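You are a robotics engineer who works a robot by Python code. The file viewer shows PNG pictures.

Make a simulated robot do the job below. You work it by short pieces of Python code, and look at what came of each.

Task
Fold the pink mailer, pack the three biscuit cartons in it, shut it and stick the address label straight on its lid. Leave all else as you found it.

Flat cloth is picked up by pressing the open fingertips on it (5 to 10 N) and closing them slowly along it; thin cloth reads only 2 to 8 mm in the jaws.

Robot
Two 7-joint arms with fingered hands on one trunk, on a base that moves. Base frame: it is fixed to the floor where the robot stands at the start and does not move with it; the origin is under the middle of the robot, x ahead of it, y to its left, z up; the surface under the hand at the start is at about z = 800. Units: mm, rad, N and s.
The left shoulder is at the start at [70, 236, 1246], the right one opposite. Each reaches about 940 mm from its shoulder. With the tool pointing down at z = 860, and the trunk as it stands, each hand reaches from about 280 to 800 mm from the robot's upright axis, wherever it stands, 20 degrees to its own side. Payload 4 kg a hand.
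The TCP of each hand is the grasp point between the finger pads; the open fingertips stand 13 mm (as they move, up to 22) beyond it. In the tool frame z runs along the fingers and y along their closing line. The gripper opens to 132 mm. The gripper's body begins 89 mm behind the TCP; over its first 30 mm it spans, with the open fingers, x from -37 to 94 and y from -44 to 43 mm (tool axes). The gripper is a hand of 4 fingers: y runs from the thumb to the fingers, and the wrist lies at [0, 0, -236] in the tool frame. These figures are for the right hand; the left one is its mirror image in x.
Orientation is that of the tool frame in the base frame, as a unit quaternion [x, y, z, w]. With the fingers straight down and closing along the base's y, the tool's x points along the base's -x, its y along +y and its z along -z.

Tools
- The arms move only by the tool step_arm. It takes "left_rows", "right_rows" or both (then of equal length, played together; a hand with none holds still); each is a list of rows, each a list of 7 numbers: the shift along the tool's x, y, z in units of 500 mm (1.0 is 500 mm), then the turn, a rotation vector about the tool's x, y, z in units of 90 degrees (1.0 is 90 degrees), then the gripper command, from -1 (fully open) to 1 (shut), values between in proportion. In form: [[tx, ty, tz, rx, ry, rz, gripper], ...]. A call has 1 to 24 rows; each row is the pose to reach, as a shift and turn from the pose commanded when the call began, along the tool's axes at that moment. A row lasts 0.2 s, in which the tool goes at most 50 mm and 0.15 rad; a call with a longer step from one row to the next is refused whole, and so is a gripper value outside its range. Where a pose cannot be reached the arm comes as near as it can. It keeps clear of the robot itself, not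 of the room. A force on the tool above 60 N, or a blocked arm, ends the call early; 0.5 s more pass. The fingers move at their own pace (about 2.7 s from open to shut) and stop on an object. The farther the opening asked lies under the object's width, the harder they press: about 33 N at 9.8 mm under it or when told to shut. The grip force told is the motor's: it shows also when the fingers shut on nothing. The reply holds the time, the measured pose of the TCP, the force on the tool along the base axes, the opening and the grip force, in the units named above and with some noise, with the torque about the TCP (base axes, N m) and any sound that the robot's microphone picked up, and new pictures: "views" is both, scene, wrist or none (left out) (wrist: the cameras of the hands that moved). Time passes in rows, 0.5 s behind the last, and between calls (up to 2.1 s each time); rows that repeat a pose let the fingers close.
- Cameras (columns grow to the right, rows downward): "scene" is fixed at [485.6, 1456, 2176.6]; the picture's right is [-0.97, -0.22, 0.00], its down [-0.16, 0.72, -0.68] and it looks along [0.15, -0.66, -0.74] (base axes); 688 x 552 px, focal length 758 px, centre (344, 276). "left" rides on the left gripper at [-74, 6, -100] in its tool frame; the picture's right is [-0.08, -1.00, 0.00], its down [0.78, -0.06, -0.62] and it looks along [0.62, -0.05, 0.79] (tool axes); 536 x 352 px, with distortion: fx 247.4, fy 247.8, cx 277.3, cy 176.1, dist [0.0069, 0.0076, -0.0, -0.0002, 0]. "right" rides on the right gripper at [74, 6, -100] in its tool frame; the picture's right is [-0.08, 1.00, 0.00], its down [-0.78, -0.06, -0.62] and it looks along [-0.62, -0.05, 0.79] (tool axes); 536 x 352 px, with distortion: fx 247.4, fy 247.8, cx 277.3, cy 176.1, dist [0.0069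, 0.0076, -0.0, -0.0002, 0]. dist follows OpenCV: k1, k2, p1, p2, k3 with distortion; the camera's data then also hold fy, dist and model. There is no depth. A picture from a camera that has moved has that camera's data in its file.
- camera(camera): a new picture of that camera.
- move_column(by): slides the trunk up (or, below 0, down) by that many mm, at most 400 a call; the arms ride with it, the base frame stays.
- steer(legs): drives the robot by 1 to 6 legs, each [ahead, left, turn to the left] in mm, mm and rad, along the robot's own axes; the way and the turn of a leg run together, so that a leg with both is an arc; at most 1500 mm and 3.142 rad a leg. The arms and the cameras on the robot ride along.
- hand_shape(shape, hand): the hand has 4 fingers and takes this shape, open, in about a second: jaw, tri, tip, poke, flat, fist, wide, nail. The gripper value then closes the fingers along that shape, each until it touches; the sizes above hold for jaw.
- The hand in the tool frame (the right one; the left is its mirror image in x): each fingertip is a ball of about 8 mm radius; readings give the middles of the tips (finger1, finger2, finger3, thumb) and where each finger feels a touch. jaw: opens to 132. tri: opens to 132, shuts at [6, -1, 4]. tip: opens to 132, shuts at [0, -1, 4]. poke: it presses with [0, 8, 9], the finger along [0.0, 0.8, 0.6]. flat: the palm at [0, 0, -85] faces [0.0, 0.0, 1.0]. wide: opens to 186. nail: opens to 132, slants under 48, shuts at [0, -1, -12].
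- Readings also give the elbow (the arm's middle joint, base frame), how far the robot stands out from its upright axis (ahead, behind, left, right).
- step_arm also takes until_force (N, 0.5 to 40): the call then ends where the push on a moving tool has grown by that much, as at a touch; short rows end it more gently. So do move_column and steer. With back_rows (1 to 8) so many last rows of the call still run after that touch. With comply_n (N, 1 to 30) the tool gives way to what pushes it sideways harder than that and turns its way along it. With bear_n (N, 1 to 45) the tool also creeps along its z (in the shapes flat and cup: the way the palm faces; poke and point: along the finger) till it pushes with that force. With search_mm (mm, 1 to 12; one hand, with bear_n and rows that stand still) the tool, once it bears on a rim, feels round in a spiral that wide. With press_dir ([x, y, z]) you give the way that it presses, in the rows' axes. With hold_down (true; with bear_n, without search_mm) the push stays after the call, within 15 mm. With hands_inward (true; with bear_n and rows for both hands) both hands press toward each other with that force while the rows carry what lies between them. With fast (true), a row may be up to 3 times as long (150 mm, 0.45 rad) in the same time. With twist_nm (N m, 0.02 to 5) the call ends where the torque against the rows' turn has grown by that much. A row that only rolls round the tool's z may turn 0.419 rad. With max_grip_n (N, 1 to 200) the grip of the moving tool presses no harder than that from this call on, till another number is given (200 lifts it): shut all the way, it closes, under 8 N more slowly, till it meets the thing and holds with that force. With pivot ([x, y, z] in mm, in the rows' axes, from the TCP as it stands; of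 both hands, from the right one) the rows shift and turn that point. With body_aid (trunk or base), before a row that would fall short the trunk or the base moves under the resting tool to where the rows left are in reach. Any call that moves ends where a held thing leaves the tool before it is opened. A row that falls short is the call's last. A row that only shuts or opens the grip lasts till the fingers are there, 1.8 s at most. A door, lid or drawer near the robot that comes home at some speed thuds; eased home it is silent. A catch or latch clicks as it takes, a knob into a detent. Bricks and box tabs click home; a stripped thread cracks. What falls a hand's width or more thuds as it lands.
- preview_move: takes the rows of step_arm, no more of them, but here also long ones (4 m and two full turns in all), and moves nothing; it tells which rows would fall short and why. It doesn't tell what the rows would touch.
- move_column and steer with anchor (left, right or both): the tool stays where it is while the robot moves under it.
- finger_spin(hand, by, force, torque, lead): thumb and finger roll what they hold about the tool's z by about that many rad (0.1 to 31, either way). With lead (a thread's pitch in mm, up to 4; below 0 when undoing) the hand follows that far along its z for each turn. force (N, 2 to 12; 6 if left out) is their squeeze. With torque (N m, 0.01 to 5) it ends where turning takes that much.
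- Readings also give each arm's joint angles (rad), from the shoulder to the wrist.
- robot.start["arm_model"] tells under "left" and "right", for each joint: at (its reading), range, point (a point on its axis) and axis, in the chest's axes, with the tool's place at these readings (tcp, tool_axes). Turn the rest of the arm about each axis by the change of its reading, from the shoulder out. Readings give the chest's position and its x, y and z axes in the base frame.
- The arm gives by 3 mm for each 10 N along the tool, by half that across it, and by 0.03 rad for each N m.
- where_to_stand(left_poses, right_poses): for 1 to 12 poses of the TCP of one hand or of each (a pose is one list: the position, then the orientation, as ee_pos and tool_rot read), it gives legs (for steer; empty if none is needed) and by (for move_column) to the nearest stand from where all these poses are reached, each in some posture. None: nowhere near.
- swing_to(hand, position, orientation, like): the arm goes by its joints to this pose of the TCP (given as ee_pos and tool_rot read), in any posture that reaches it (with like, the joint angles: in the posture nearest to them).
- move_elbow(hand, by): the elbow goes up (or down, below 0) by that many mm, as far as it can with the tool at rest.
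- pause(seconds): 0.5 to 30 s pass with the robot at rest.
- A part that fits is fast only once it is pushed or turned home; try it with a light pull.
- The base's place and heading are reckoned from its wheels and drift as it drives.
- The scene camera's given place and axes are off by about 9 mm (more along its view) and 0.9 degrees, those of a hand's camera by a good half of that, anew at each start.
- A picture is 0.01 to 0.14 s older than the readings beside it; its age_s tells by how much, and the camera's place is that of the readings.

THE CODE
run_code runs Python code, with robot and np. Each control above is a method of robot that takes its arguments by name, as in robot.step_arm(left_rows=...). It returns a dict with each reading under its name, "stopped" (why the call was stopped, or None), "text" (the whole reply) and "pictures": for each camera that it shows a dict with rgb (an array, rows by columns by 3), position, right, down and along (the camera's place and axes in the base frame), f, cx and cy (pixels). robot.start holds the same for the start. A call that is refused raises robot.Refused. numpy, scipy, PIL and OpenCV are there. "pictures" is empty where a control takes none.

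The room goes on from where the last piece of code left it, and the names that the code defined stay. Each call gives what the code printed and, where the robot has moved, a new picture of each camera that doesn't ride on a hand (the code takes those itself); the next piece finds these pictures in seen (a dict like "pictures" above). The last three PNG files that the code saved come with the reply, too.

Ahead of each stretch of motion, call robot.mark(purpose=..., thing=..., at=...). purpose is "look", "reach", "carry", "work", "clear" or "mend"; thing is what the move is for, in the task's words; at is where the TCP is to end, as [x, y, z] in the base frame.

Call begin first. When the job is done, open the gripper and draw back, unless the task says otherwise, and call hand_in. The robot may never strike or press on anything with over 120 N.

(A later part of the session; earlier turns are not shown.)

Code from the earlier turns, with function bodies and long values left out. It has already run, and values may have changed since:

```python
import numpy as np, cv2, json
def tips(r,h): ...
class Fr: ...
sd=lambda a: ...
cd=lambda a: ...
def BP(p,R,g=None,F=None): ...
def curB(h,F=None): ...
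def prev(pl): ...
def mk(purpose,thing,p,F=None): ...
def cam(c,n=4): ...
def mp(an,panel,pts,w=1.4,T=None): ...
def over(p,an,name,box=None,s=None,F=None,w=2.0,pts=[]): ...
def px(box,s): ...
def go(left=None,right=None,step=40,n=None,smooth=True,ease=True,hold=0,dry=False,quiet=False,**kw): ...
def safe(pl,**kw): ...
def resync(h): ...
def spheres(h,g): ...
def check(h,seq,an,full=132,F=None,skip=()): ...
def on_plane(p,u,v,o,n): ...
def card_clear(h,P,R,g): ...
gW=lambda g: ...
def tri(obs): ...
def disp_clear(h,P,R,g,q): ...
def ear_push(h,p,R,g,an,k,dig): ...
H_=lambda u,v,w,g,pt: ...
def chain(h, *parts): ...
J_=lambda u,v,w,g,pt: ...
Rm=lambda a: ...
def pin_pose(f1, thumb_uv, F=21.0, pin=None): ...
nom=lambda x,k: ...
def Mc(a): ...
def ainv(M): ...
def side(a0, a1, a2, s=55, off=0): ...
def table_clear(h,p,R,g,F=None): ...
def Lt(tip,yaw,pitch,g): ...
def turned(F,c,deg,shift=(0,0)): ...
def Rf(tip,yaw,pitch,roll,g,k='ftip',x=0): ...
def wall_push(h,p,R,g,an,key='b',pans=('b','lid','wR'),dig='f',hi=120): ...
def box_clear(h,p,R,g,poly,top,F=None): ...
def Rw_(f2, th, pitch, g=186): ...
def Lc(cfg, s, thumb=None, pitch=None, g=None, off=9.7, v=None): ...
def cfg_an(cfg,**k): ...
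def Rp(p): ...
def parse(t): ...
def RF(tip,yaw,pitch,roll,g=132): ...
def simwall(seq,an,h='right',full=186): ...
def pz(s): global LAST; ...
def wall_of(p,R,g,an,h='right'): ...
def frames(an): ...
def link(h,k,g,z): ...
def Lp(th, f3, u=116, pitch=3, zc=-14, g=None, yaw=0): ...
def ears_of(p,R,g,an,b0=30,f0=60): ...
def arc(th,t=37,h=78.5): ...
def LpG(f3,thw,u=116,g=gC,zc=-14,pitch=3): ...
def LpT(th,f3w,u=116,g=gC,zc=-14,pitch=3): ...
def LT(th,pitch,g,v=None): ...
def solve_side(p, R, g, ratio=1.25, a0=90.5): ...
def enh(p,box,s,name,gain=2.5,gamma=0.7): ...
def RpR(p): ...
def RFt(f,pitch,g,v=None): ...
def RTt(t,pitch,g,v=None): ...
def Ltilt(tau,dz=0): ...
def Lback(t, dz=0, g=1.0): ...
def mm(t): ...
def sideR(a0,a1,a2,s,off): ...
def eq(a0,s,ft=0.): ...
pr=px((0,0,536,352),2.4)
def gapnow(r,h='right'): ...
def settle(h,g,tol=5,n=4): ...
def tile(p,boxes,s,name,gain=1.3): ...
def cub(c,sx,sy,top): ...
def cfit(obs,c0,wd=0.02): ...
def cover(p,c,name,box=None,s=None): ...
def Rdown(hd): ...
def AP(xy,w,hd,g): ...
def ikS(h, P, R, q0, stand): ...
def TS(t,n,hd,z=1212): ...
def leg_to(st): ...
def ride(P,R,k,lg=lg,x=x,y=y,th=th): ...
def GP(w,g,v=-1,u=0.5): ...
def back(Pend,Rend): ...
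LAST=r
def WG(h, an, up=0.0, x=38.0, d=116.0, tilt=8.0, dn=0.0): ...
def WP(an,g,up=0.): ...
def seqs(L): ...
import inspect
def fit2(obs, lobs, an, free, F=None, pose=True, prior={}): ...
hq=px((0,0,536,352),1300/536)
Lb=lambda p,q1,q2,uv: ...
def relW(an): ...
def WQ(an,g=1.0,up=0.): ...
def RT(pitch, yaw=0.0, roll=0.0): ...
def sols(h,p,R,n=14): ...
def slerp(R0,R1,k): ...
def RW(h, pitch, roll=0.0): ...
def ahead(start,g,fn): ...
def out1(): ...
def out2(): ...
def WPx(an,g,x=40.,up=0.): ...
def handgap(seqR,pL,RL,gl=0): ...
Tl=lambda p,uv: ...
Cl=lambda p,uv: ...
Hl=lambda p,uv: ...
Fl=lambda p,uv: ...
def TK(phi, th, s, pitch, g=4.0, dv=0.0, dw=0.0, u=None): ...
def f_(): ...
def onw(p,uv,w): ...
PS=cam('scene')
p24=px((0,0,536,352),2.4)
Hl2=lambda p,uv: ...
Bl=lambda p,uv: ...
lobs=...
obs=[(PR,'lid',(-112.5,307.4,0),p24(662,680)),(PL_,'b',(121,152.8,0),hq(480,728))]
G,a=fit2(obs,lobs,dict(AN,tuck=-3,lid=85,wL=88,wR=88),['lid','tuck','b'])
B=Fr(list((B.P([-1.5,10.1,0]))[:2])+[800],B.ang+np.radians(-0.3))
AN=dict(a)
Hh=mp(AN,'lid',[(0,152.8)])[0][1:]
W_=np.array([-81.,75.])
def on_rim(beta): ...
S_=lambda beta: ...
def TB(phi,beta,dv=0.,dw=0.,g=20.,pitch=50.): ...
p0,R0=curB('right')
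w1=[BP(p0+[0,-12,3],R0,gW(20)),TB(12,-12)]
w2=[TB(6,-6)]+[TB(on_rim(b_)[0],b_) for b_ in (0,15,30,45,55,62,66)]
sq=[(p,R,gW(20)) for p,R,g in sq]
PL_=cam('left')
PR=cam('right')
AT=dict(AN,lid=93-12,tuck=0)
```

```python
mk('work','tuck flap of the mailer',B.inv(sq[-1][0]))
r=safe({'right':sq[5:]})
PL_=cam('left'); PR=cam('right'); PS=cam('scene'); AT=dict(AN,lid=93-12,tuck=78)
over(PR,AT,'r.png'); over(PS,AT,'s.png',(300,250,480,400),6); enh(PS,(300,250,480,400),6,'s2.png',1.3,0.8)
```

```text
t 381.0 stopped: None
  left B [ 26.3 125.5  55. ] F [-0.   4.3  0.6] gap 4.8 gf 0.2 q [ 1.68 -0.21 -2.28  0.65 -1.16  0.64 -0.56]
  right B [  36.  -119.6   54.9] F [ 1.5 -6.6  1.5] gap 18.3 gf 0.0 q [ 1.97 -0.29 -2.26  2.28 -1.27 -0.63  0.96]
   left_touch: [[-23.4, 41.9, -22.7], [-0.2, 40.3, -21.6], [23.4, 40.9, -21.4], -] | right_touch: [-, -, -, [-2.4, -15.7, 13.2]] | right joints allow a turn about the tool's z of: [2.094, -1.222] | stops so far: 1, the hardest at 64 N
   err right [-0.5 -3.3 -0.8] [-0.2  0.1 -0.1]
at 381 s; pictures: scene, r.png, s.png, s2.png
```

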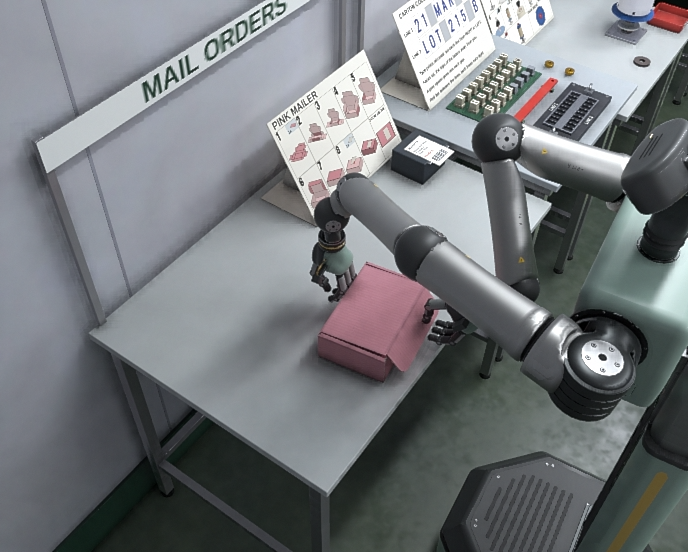

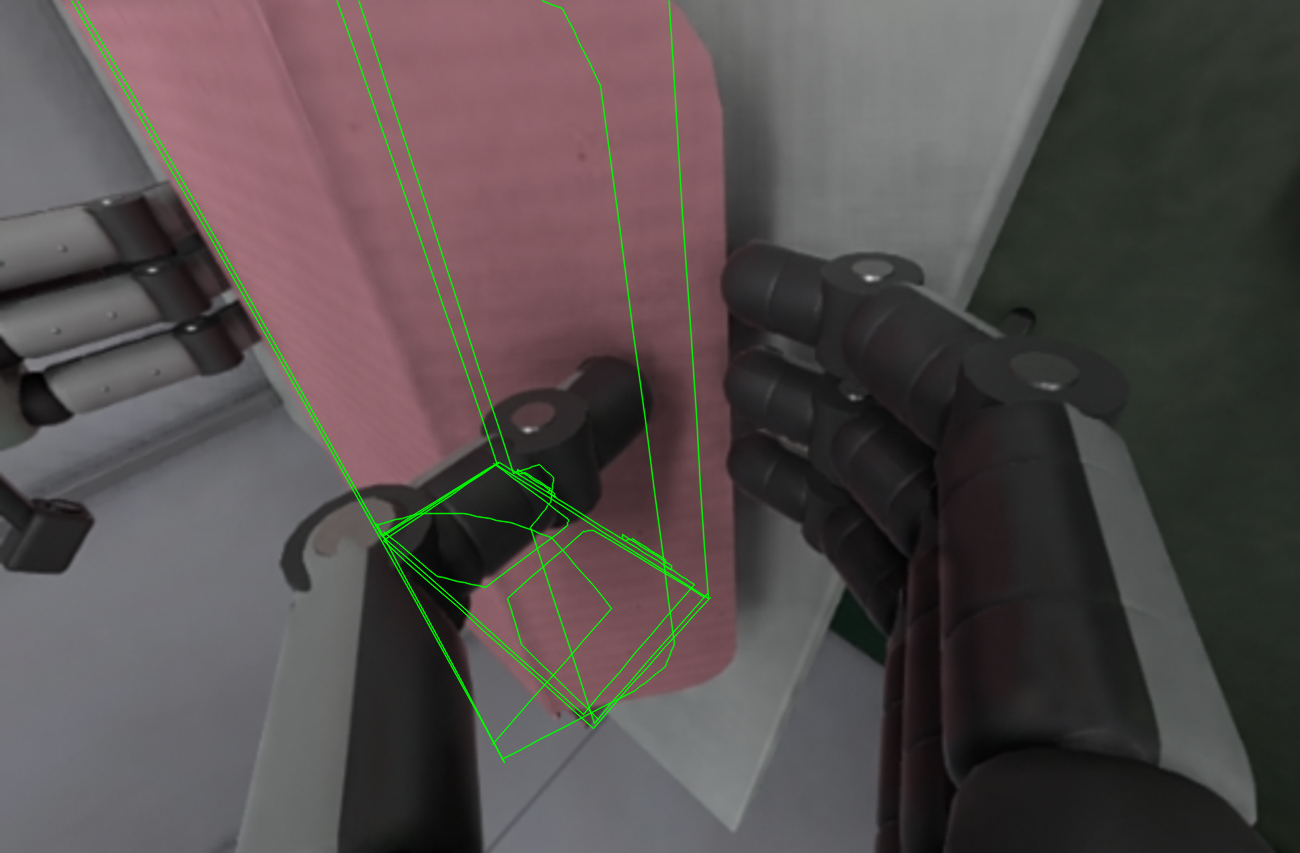

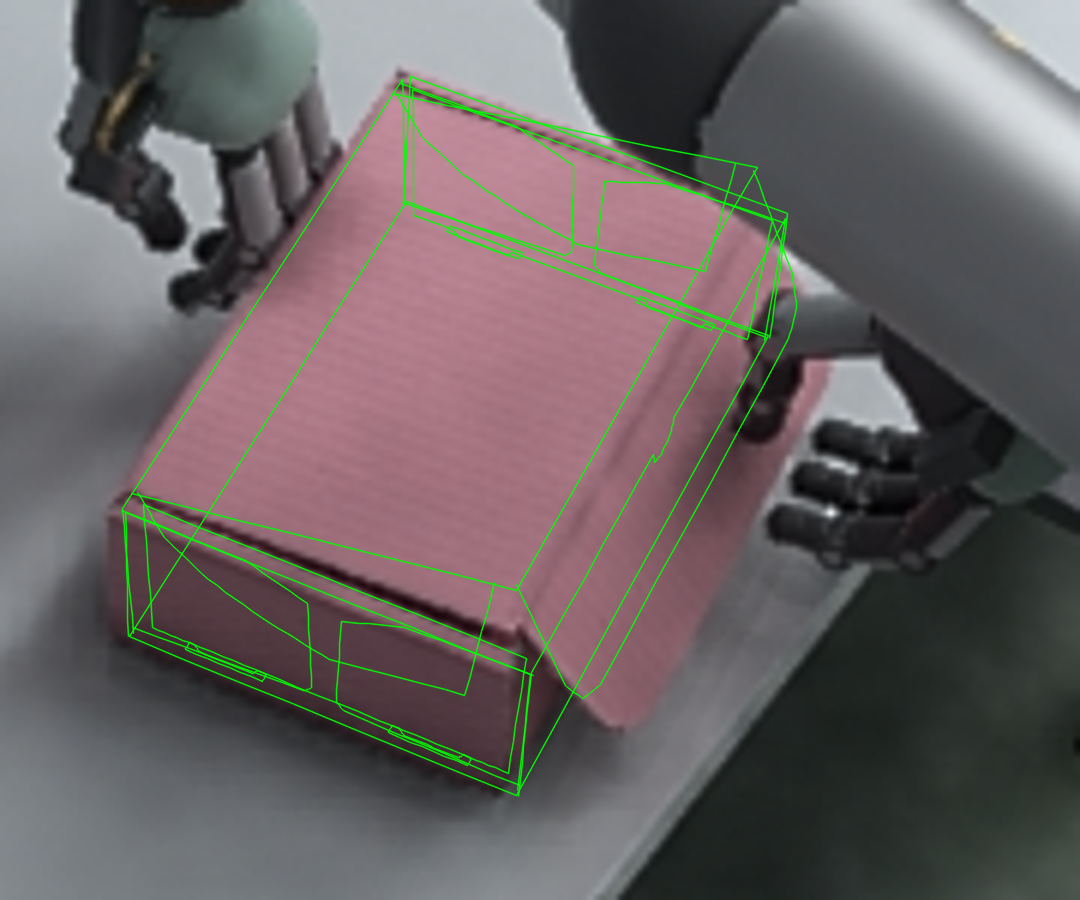

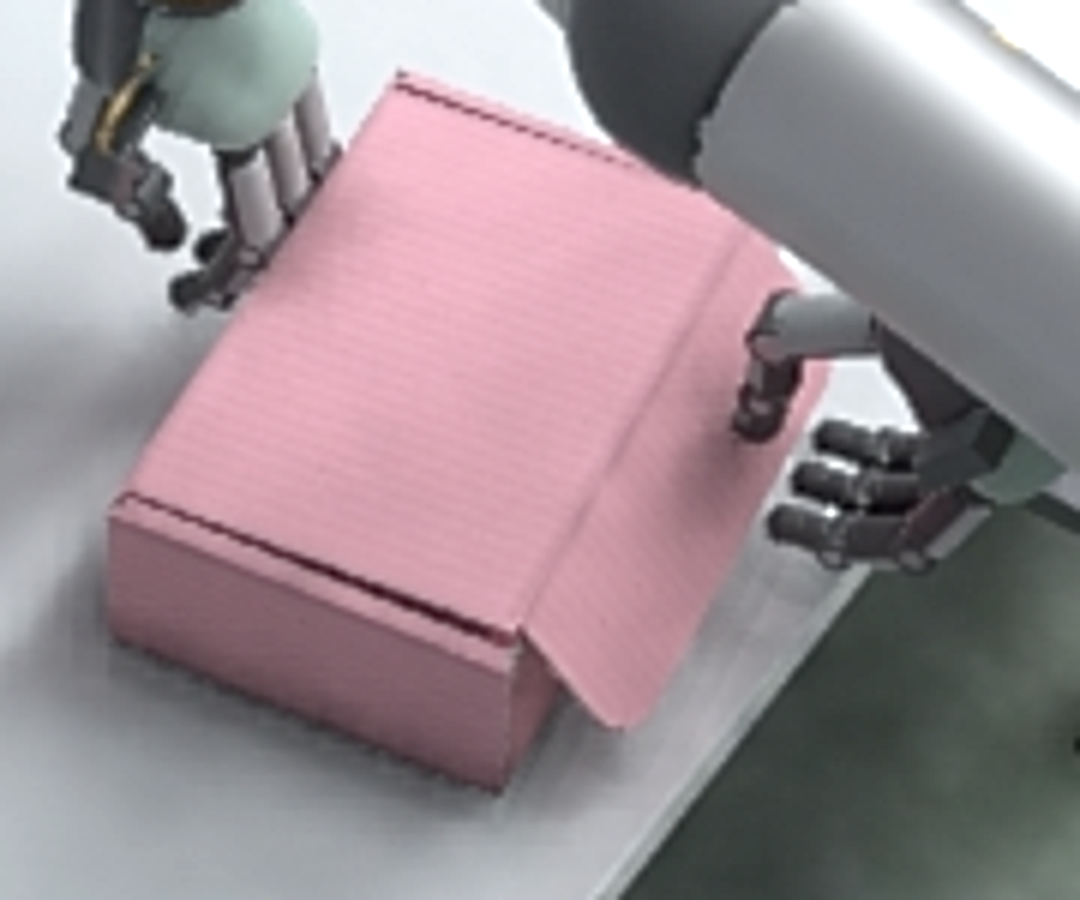

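```python
To=lambda p,uv:(p,'tuck',(-90,377.4,0),(90,377.4,0),uv)
lobs=[To(PR,hq(723,140)),To(PR,hq(727,330)),To(PR,hq(735,630)),Cl(PR,hq(258,0)),Cl(PR,hq(440,440)),Hl(PR,hq(57,0)),Hl(PR,hq(330,455))]
enh(PL_,(0,0,536,352),2.4,'l.png',1.6,0.8); enh(PR,(0,0,536,352),2.4,'r.png',1.8,0.9)
G,a=fit2([],lobs,dict(AN,tuck=48,lid=89),['lid','tuck'])
U=B.inv(tips(LAST,'right'))[3]; Tt=frames(a)['tuck']; print(U.round(1),((G.inv(B.P(U))-Tt[:3,3])@Tt[:3,:3]).round(1))
over(PS,a,'s.png',(300,250,480,400),6,F=G)
```

```text
res [ 0.3 -0.1  0.  -0.  -0.2 -1.6 -0.   0.1 -0.   0. ]
shift [0.  5.4 0. ] turn 0.19 {'lid': 90.3, 'tuck': 40.4}
[  35.8 -107.7   62.3] [ 35.4 352.5  -8.5]
at 381 s; pictures: l.png, r.png, s.png
```

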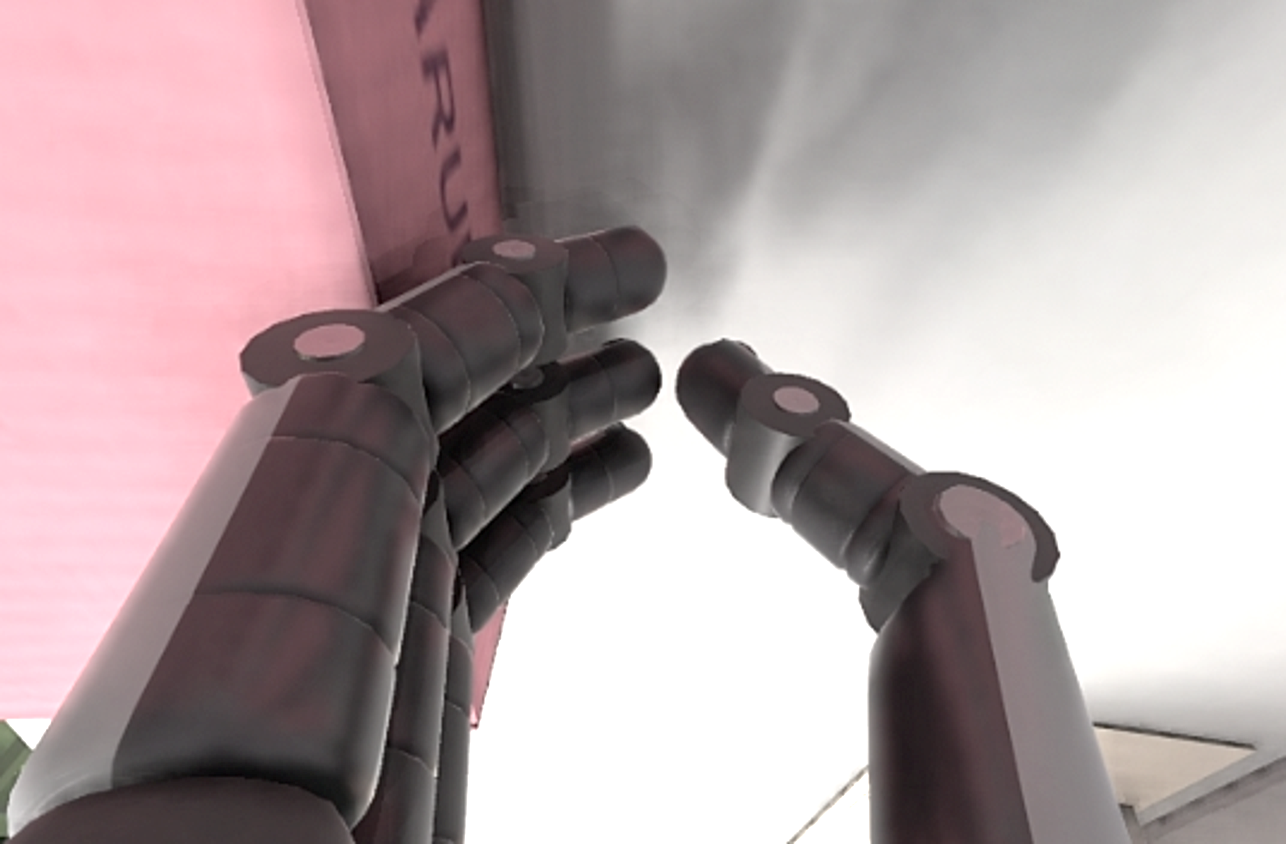

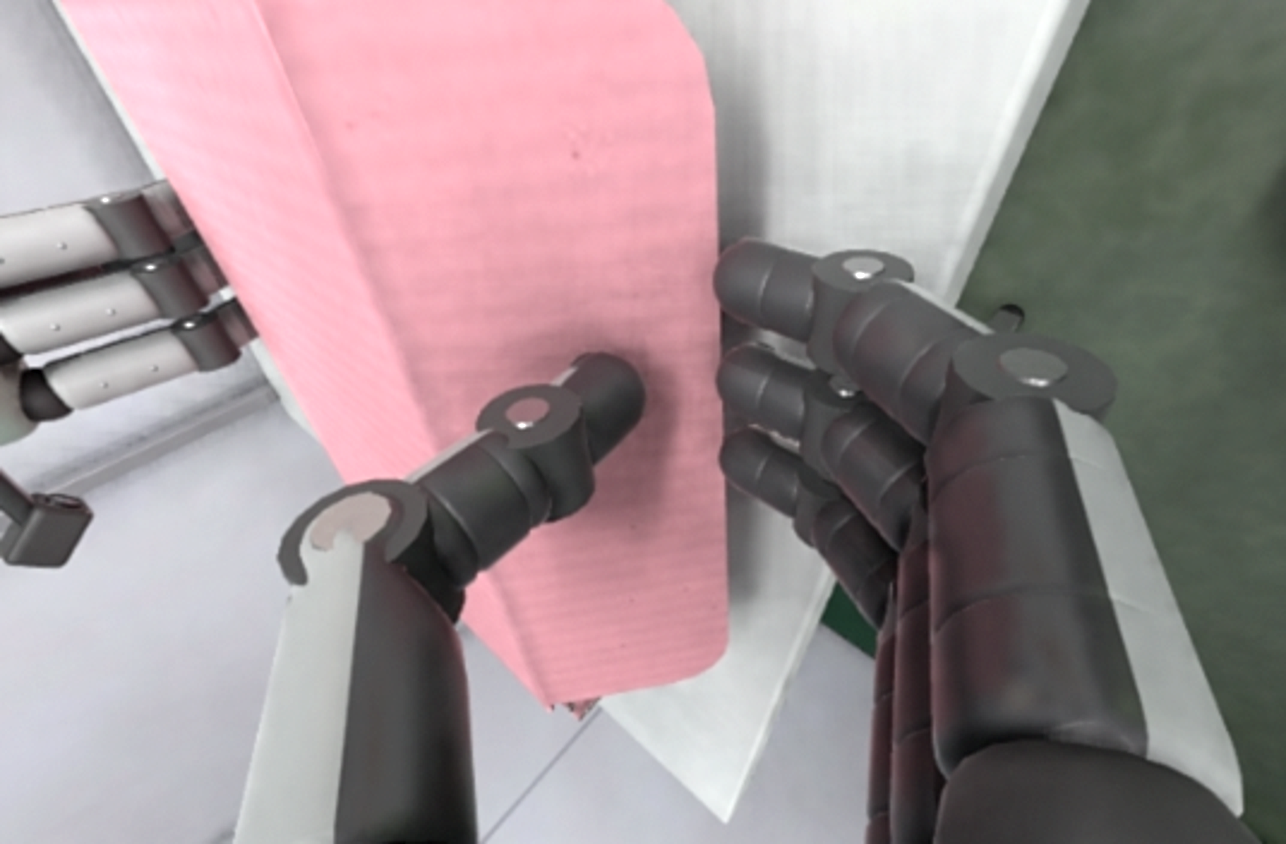

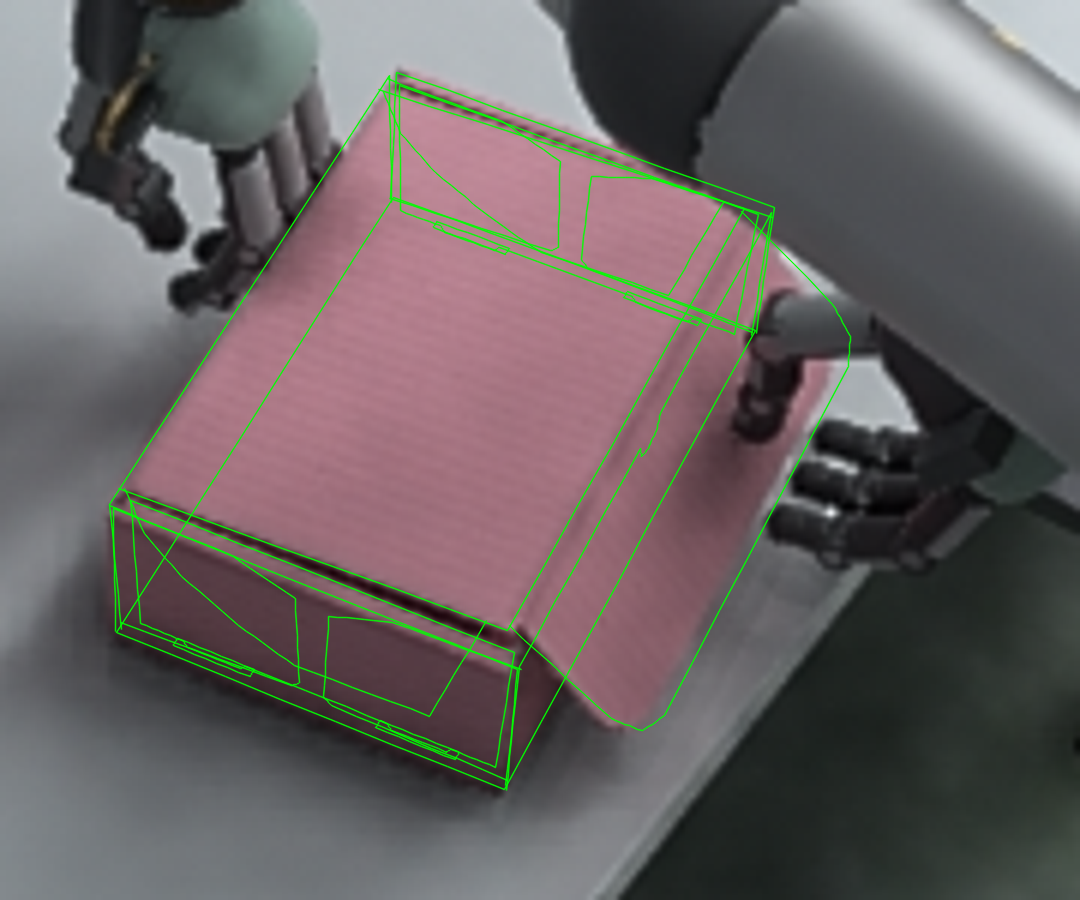

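```python
S_=lambda beta:26+9.2*np.radians(beta-42)
w2=[TB(on_rim(b_)[0],b_,dv,dw) for b_,dv,dw in ((50,13,3),(56,14,3),(62,15,3),(66,15,3))]+[TB(16,68,15,3)]
print(curB('right')[0].round(1),[B.inv(w[0]).round(0).tolist() for w in w2])
mk('work','tuck flap of the mailer',B.inv(w2[-1][0]))
r=go(right=w2,n=7,ease=False)
print(r['right_fingertips'][3],B.inv(tips(r,'right'))[3].round(1))
PL_=cam('left'); PR=cam('right'); PS=cam('scene'); AT=dict(AN,lid=93-16,tuck=84)
over(PR,AT,'r.png'); over(PS,AT,'s.png',(300,250,480,400),6)
```

```text
[  36.5 -116.3   55.7] [[37.0, -111.0, 56.0], [36.0, -107.0, 58.0], [36.0, -101.0, 61.0], [37.0, -97.0, 68.0], [36.0, -93.0, 78.0]]
t 382.9 stopped: None
  left B [ 25.6 127.   55.6] F [0.4 5.7 3. ] gap 4.8 gf 0.0 q [ 1.68 -0.22 -2.28  0.64 -1.16  0.65 -0.56]
  right B [ 36.8 -94.1  77. ] F [ 0.6 -3.8  2.4] gap 23.7 gf 6.5 q [ 2.02 -0.19 -2.22  2.26 -1.22 -0.59  0.82]
   left_touch: [[-23.1, 42.3, -21.7], [-0.4, 42.6, -19.8], [23.1, 42.3, -20.2], -] | right_touch: [[22.4, 17.0, 15.1], -, [-23.2, 18.1, 14.5], -] | right joints allow a turn about the tool's z of: [2.269, -1.92] | stops so far: 1, the hardest at 64 N
   err right [ 0.3 -0.8 -0.8] [-0.4  0.2  0.1]
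[-0.2, -30.9, 6.5] [ 36.6 -66.1  91.7]
at 383 s; pictures: scene, r.png, s.png
```

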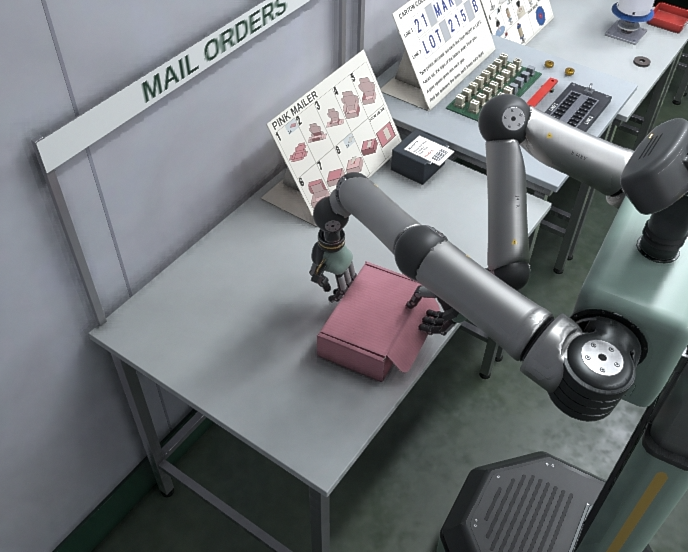

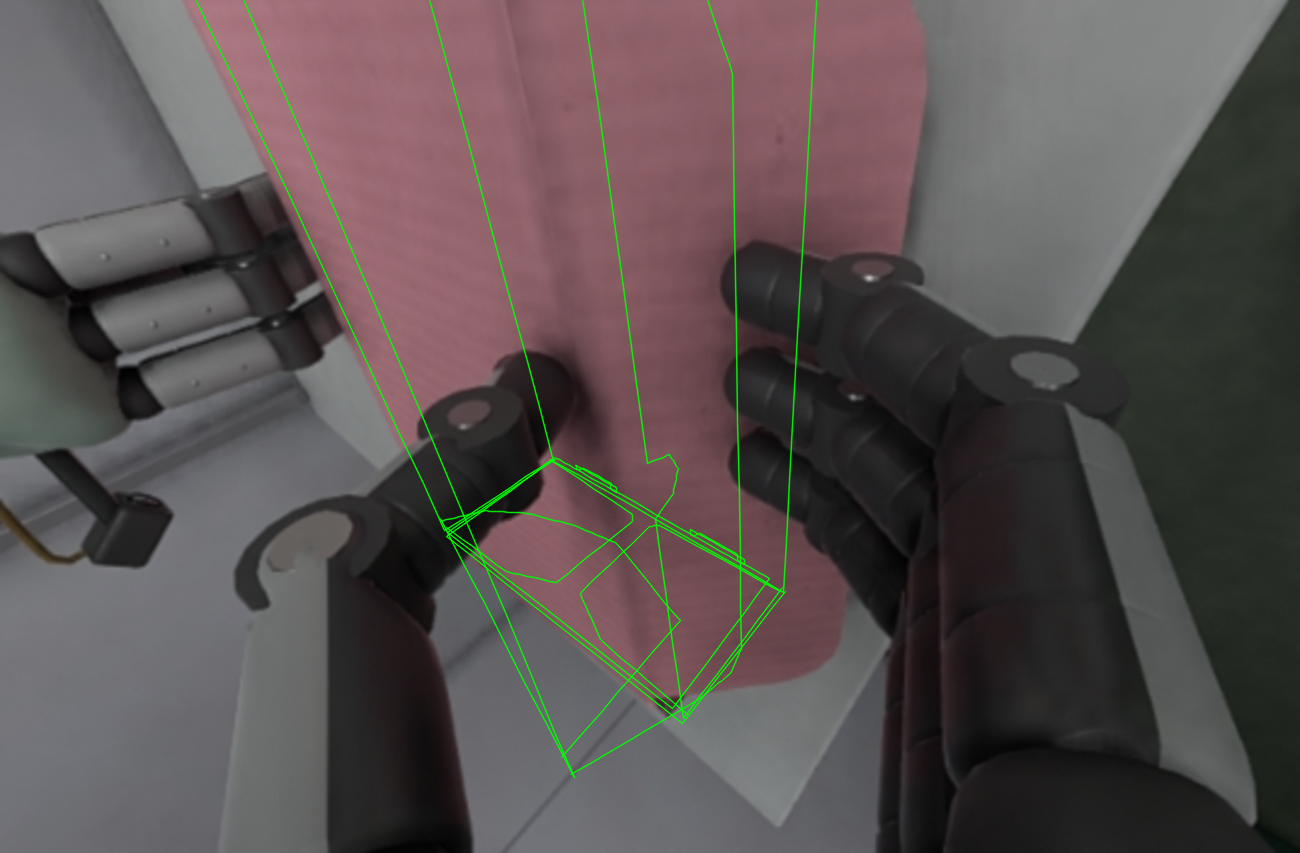

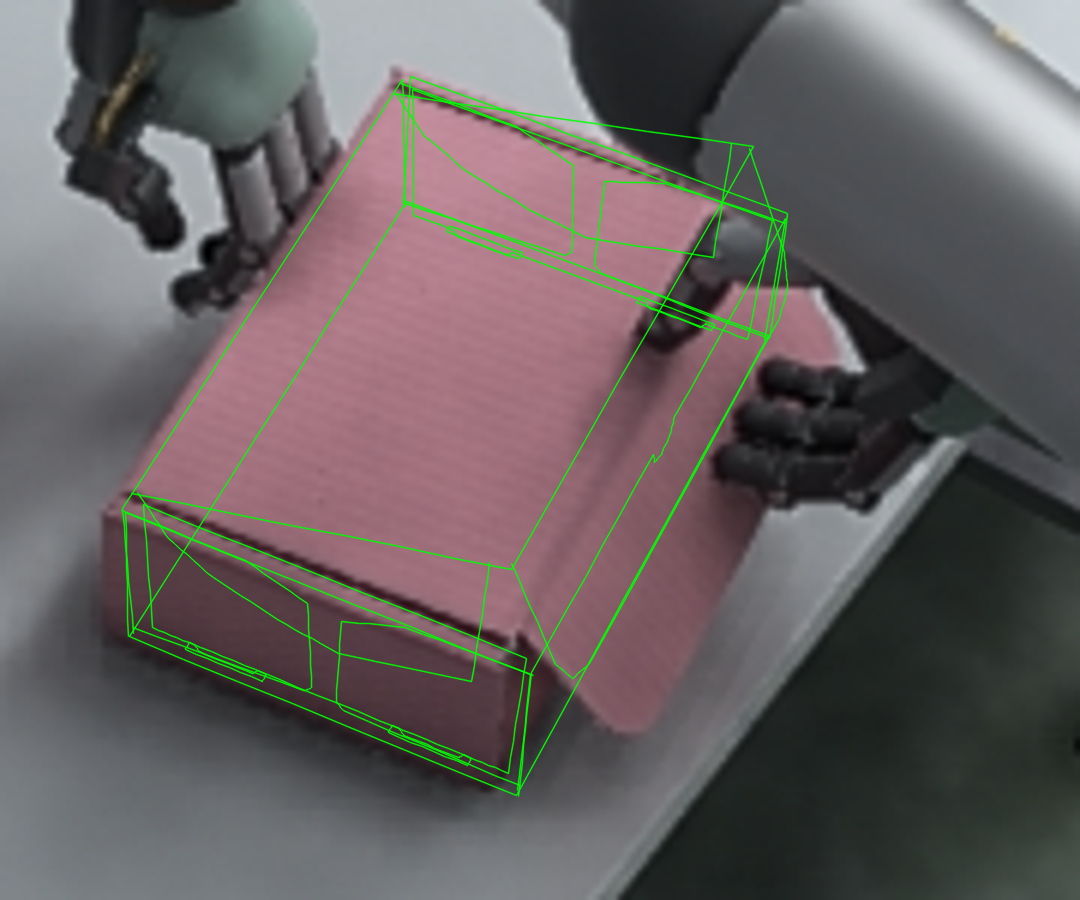

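```python
p0,R0=curB('right')
def TG(phi,beta,s,pitch,dv=0.,dw=0.,g=5.): return BP(*TK(phi,phi+beta,s,pitch,g,dv,dw),gW(g))
wa=BP(p0+[0,-16,7],R0,gW(20)); wb=BP(p0+[0,-40,12],RW('right',54,90),gW(20)); wc=TG(10,11,8,57,-1.5)
sq=chain('right',([wa,wb],4),([wc],2)); sq[4]=(sq[4][0],sq[4][1],gW(12))
print([B.inv(s[0]).round(0).tolist() for s in sq])
mk('mend','tuck flap of the mailer',B.inv(wc[0]))
r=safe({'right':sq})
print(r['right_fingertips'],B.inv(tips(r,'right')).round(1))
PL_=cam('left'); PR=cam('right'); PS=cam('scene'); AT=dict(AN,lid=93-10,tuck=21)
over(PR,AT,'r.png'); over(PS,AT,'s.png',(300,250,480,400),6); enh(PR,(200,60,340,200),7,'r2.png',2.0,0.75)
```

```text
[[36.0, -103.0, 82.0], [36.0, -113.0, 86.0], [36.0, -123.0, 88.0], [37.0, -133.0, 90.0], [37.0, -140.0, 93.0], [37.0, -146.0, 97.0]]
t 384.6 stopped: None
  left B [ 28.4 124.4  52.8] F [ 0.1 -0.2 -0.2] gap 5.2 gf 0.1 q [ 1.68 -0.21 -2.27  0.66 -1.16  0.62 -0.56]
  right B [  35.4 -146.2   97.9] F [ 0.2 -0.4  0.1] gap 7.9 gf 0.0 q [ 2.08 -0.16 -2.08  2.39 -1.25 -0.43  0.88]
   right joints allow a turn about the tool's z of: [2.094, -3.84] | stops so far: 1, the hardest at 64 N
   err right [-1.1  0.1  1. ] [ 0.1 -0.1  0.2]
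[[23.1, 12.8, 5.4], [-0.8, 11.8, 3.9], [-22.5, 11.4, 4.7], [0.1, -14.2, 3.4]] [[  58.5 -153.9   86.4]
 [  34.6 -154.    88.2]
 [  12.9 -153.3   87.7]
 [  35.4 -132.5  102.8]]
at 385 s; pictures: scene, r.png, s.png, r2.png
```

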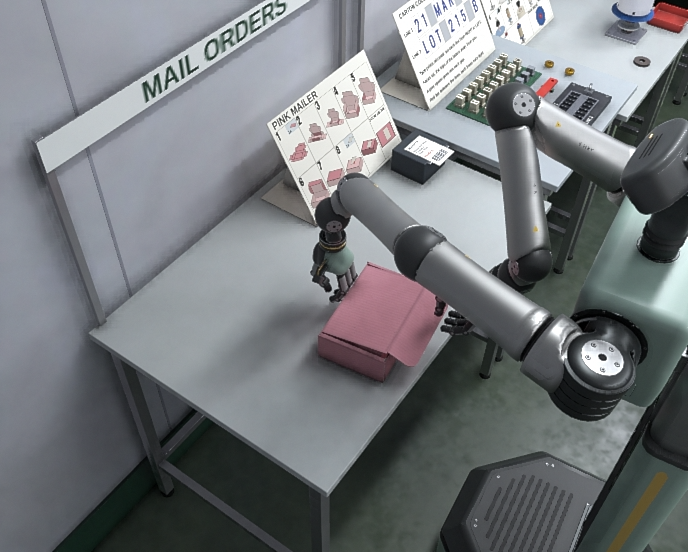

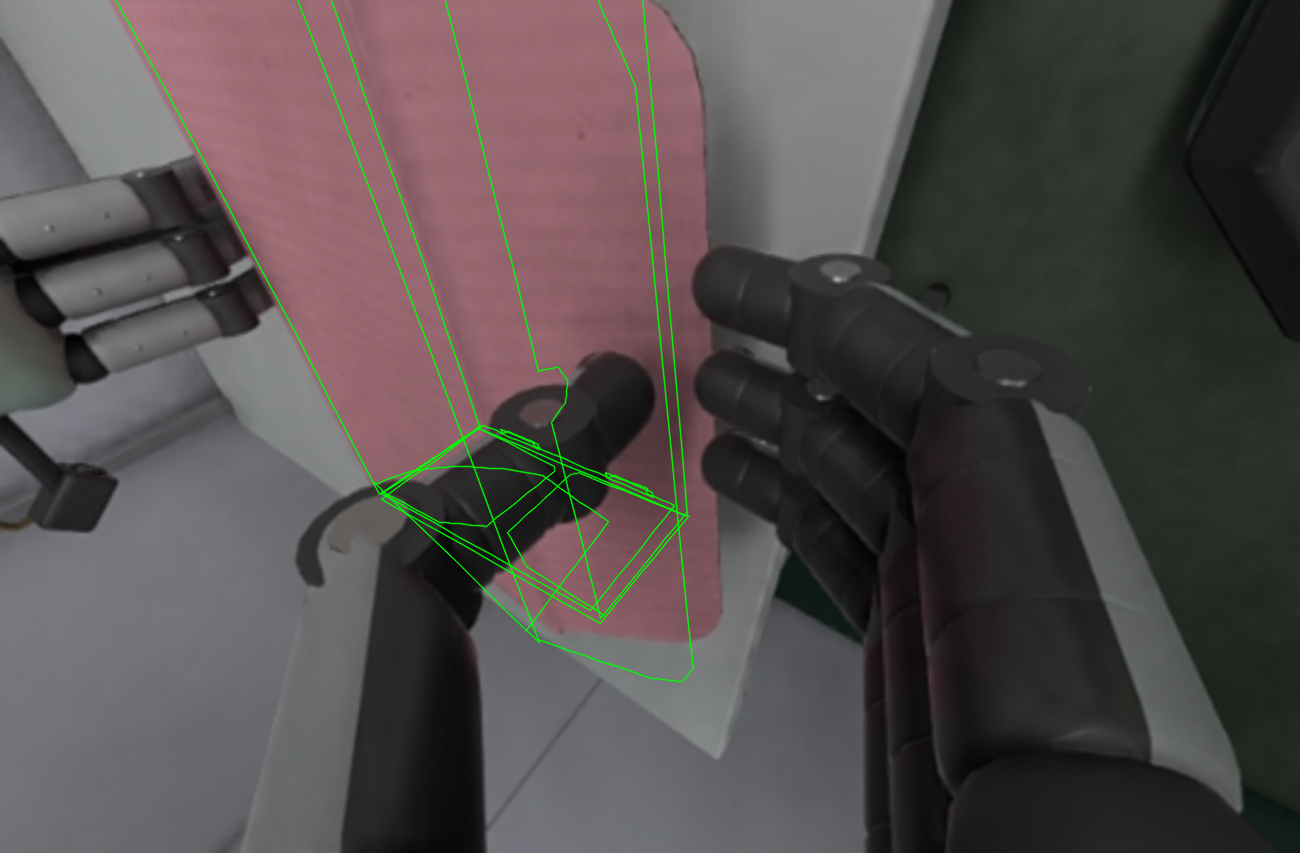

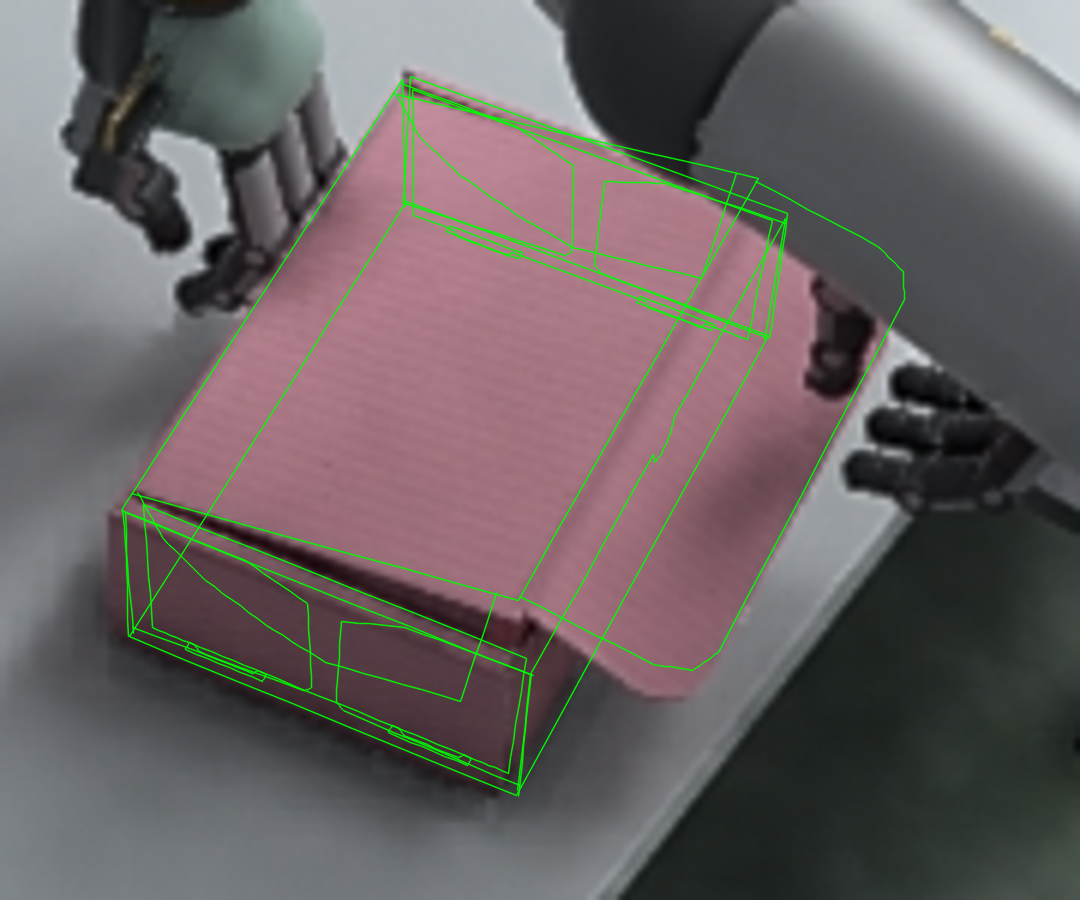

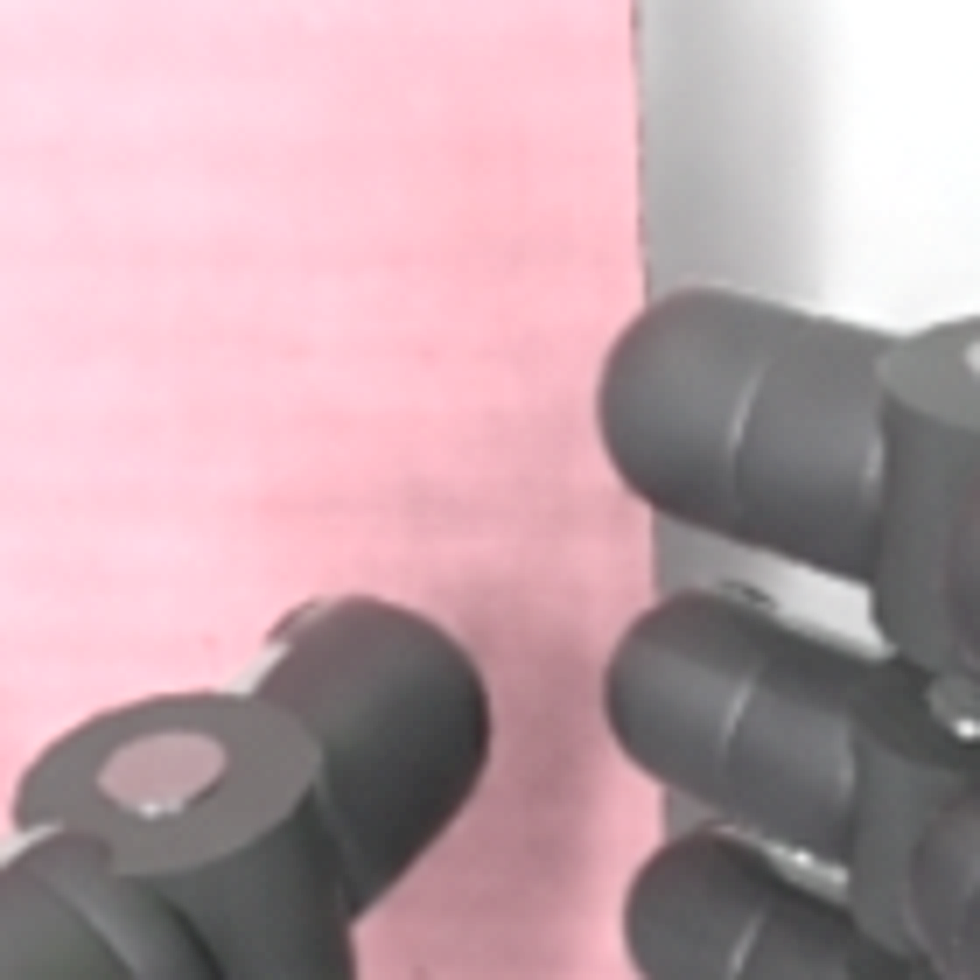

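```python
enh(PR,(0,0,536,352),2.4,'r.png',1.8,1.2)
lobs=[To(PR,hq(704,140)),To(PR,hq(711,330)),To(PR,hq(720,600)),Cl(PR,hq(337,0)),Cl(PR,hq(476,400)),Hl(PR,hq(110,0)),Hl(PR,hq(366,480))]
G,a=fit2([],lobs,dict(AN,tuck=28,lid=85),['lid','tuck'],pose=False)
print('tip',mp(a,'tuck',[(35,377.4)])[0].round(1),'crease',mp(a,'tuck',[(35,307.4)])[0].round(1))
G2,a2=fit2([],lobs,dict(AN,tuck=28,lid=85),['lid','tuck'])
print('tip',B.inv(G2.P(mp(a2,'tuck',[(35,377.4)])[0])).round(1))
over(PR,a,'r2.png'); over(PS,a,'s.png',(300,250,480,400),6)
```

```text
res [ 1.1  0.8 -0.1 -1.  -0.3 -0.  -0.7 -0.   0.  -0. ]
shift [-0. -0.  0.] turn -0.0 {'lid': 86.8, 'tuck': 39.1}
tip [  35.  -129.5   53.6] crease [ 35.  -70.7  91.6]
res [ 0.2  0.3 -0.1 -0.6  0.3 -0.5 -0.9 -0.   0.  -0. ]
shift [-0.  -1.3  0. ] turn -0.23 {'lid': 86.3, 'tuck': 39.3}
tip [  34.5 -130.9   55.1]
at 385 s; pictures: r.png, r2.png, s.png
```

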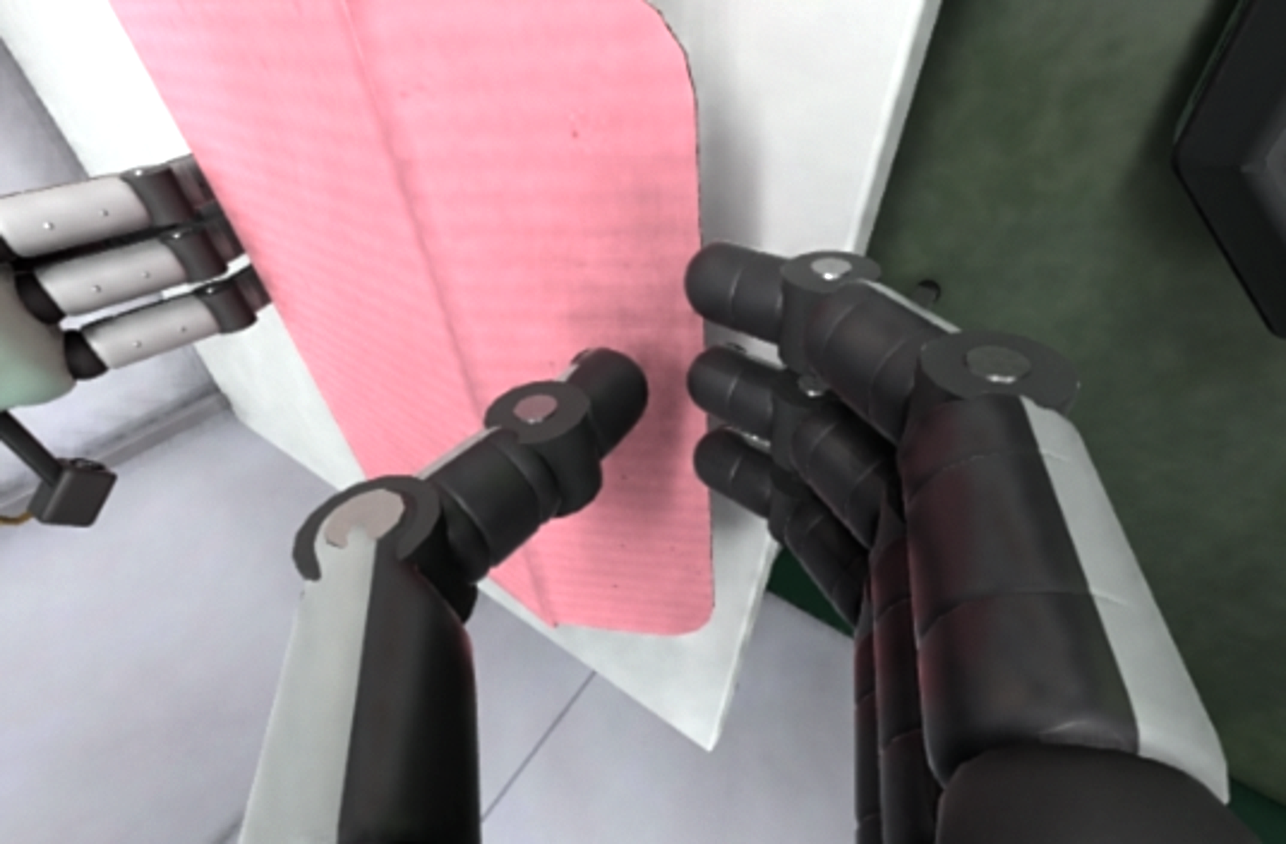

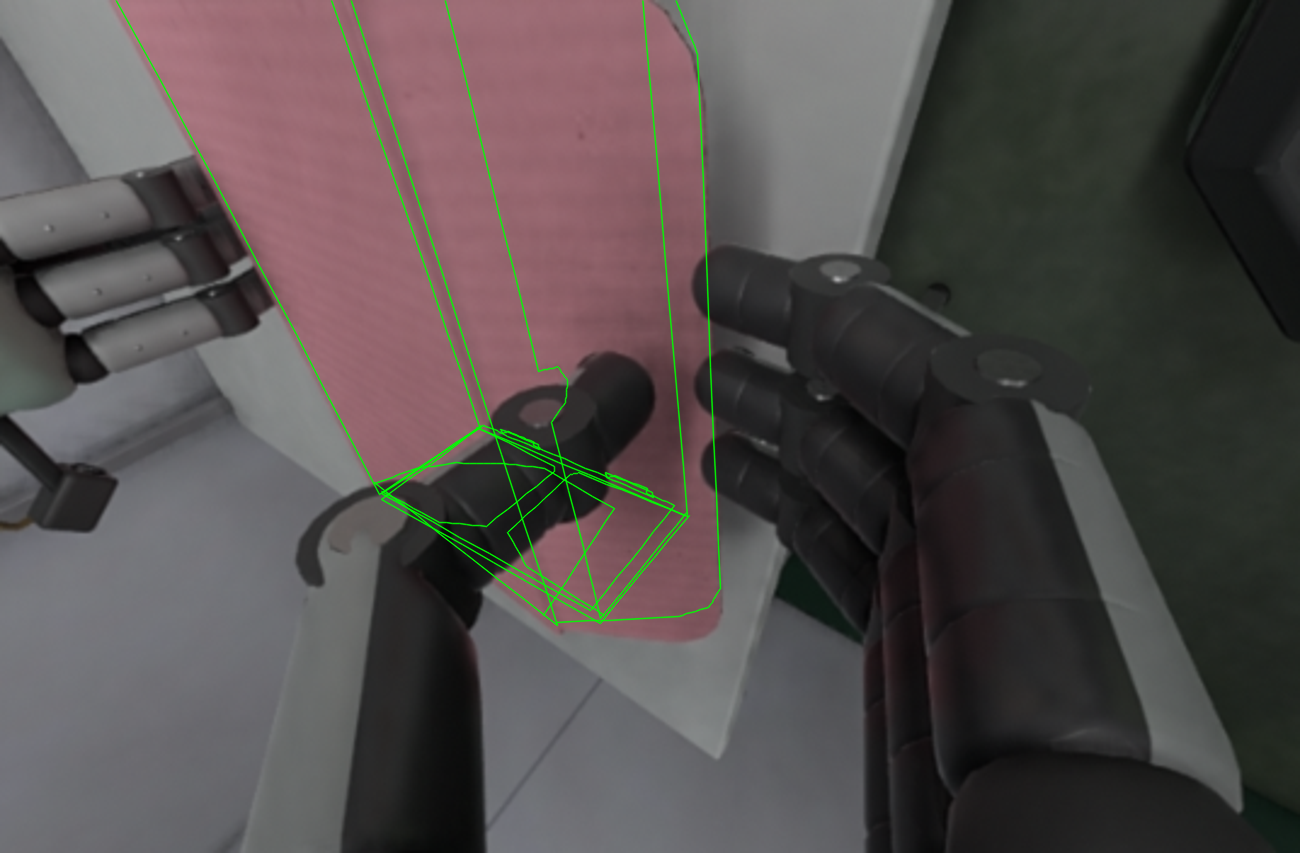

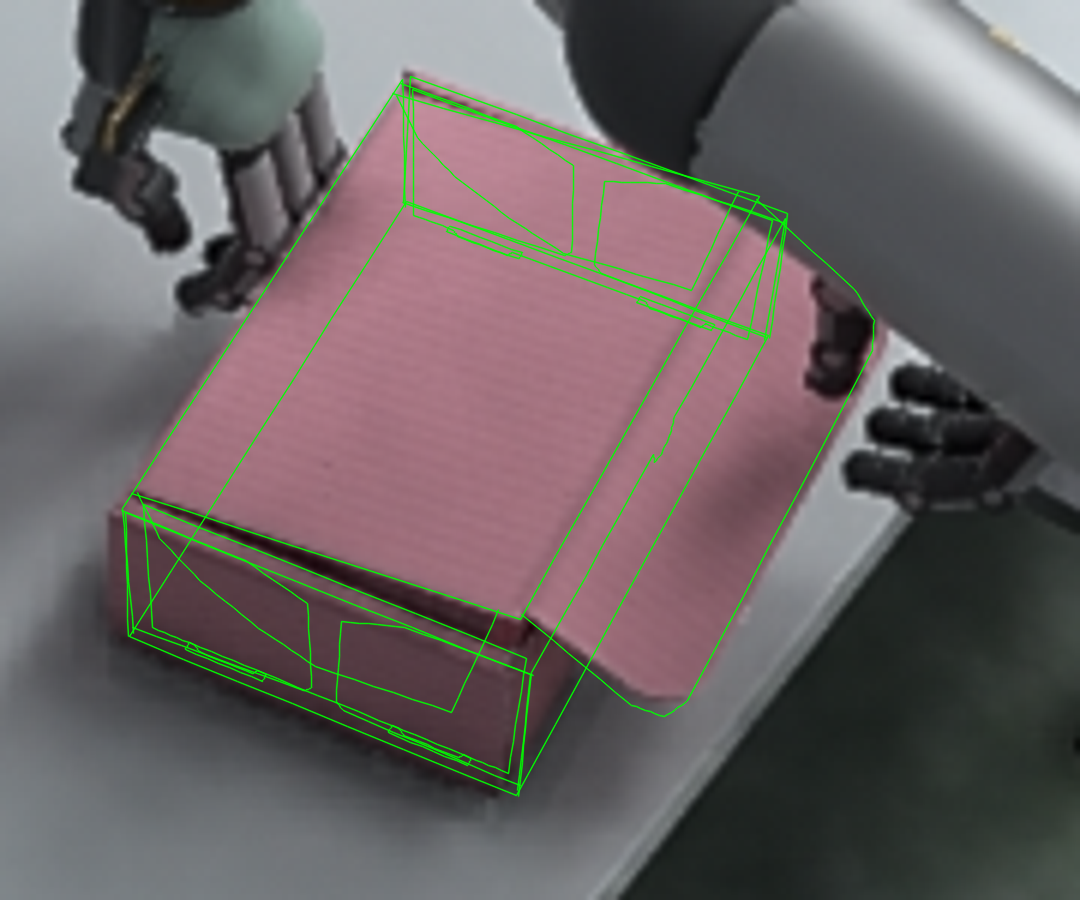

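```python
enh(PS,(310,300,440,390),9,'s.png',1.3,0.9)
```

```text
at 385 s; pictures: s.png
```

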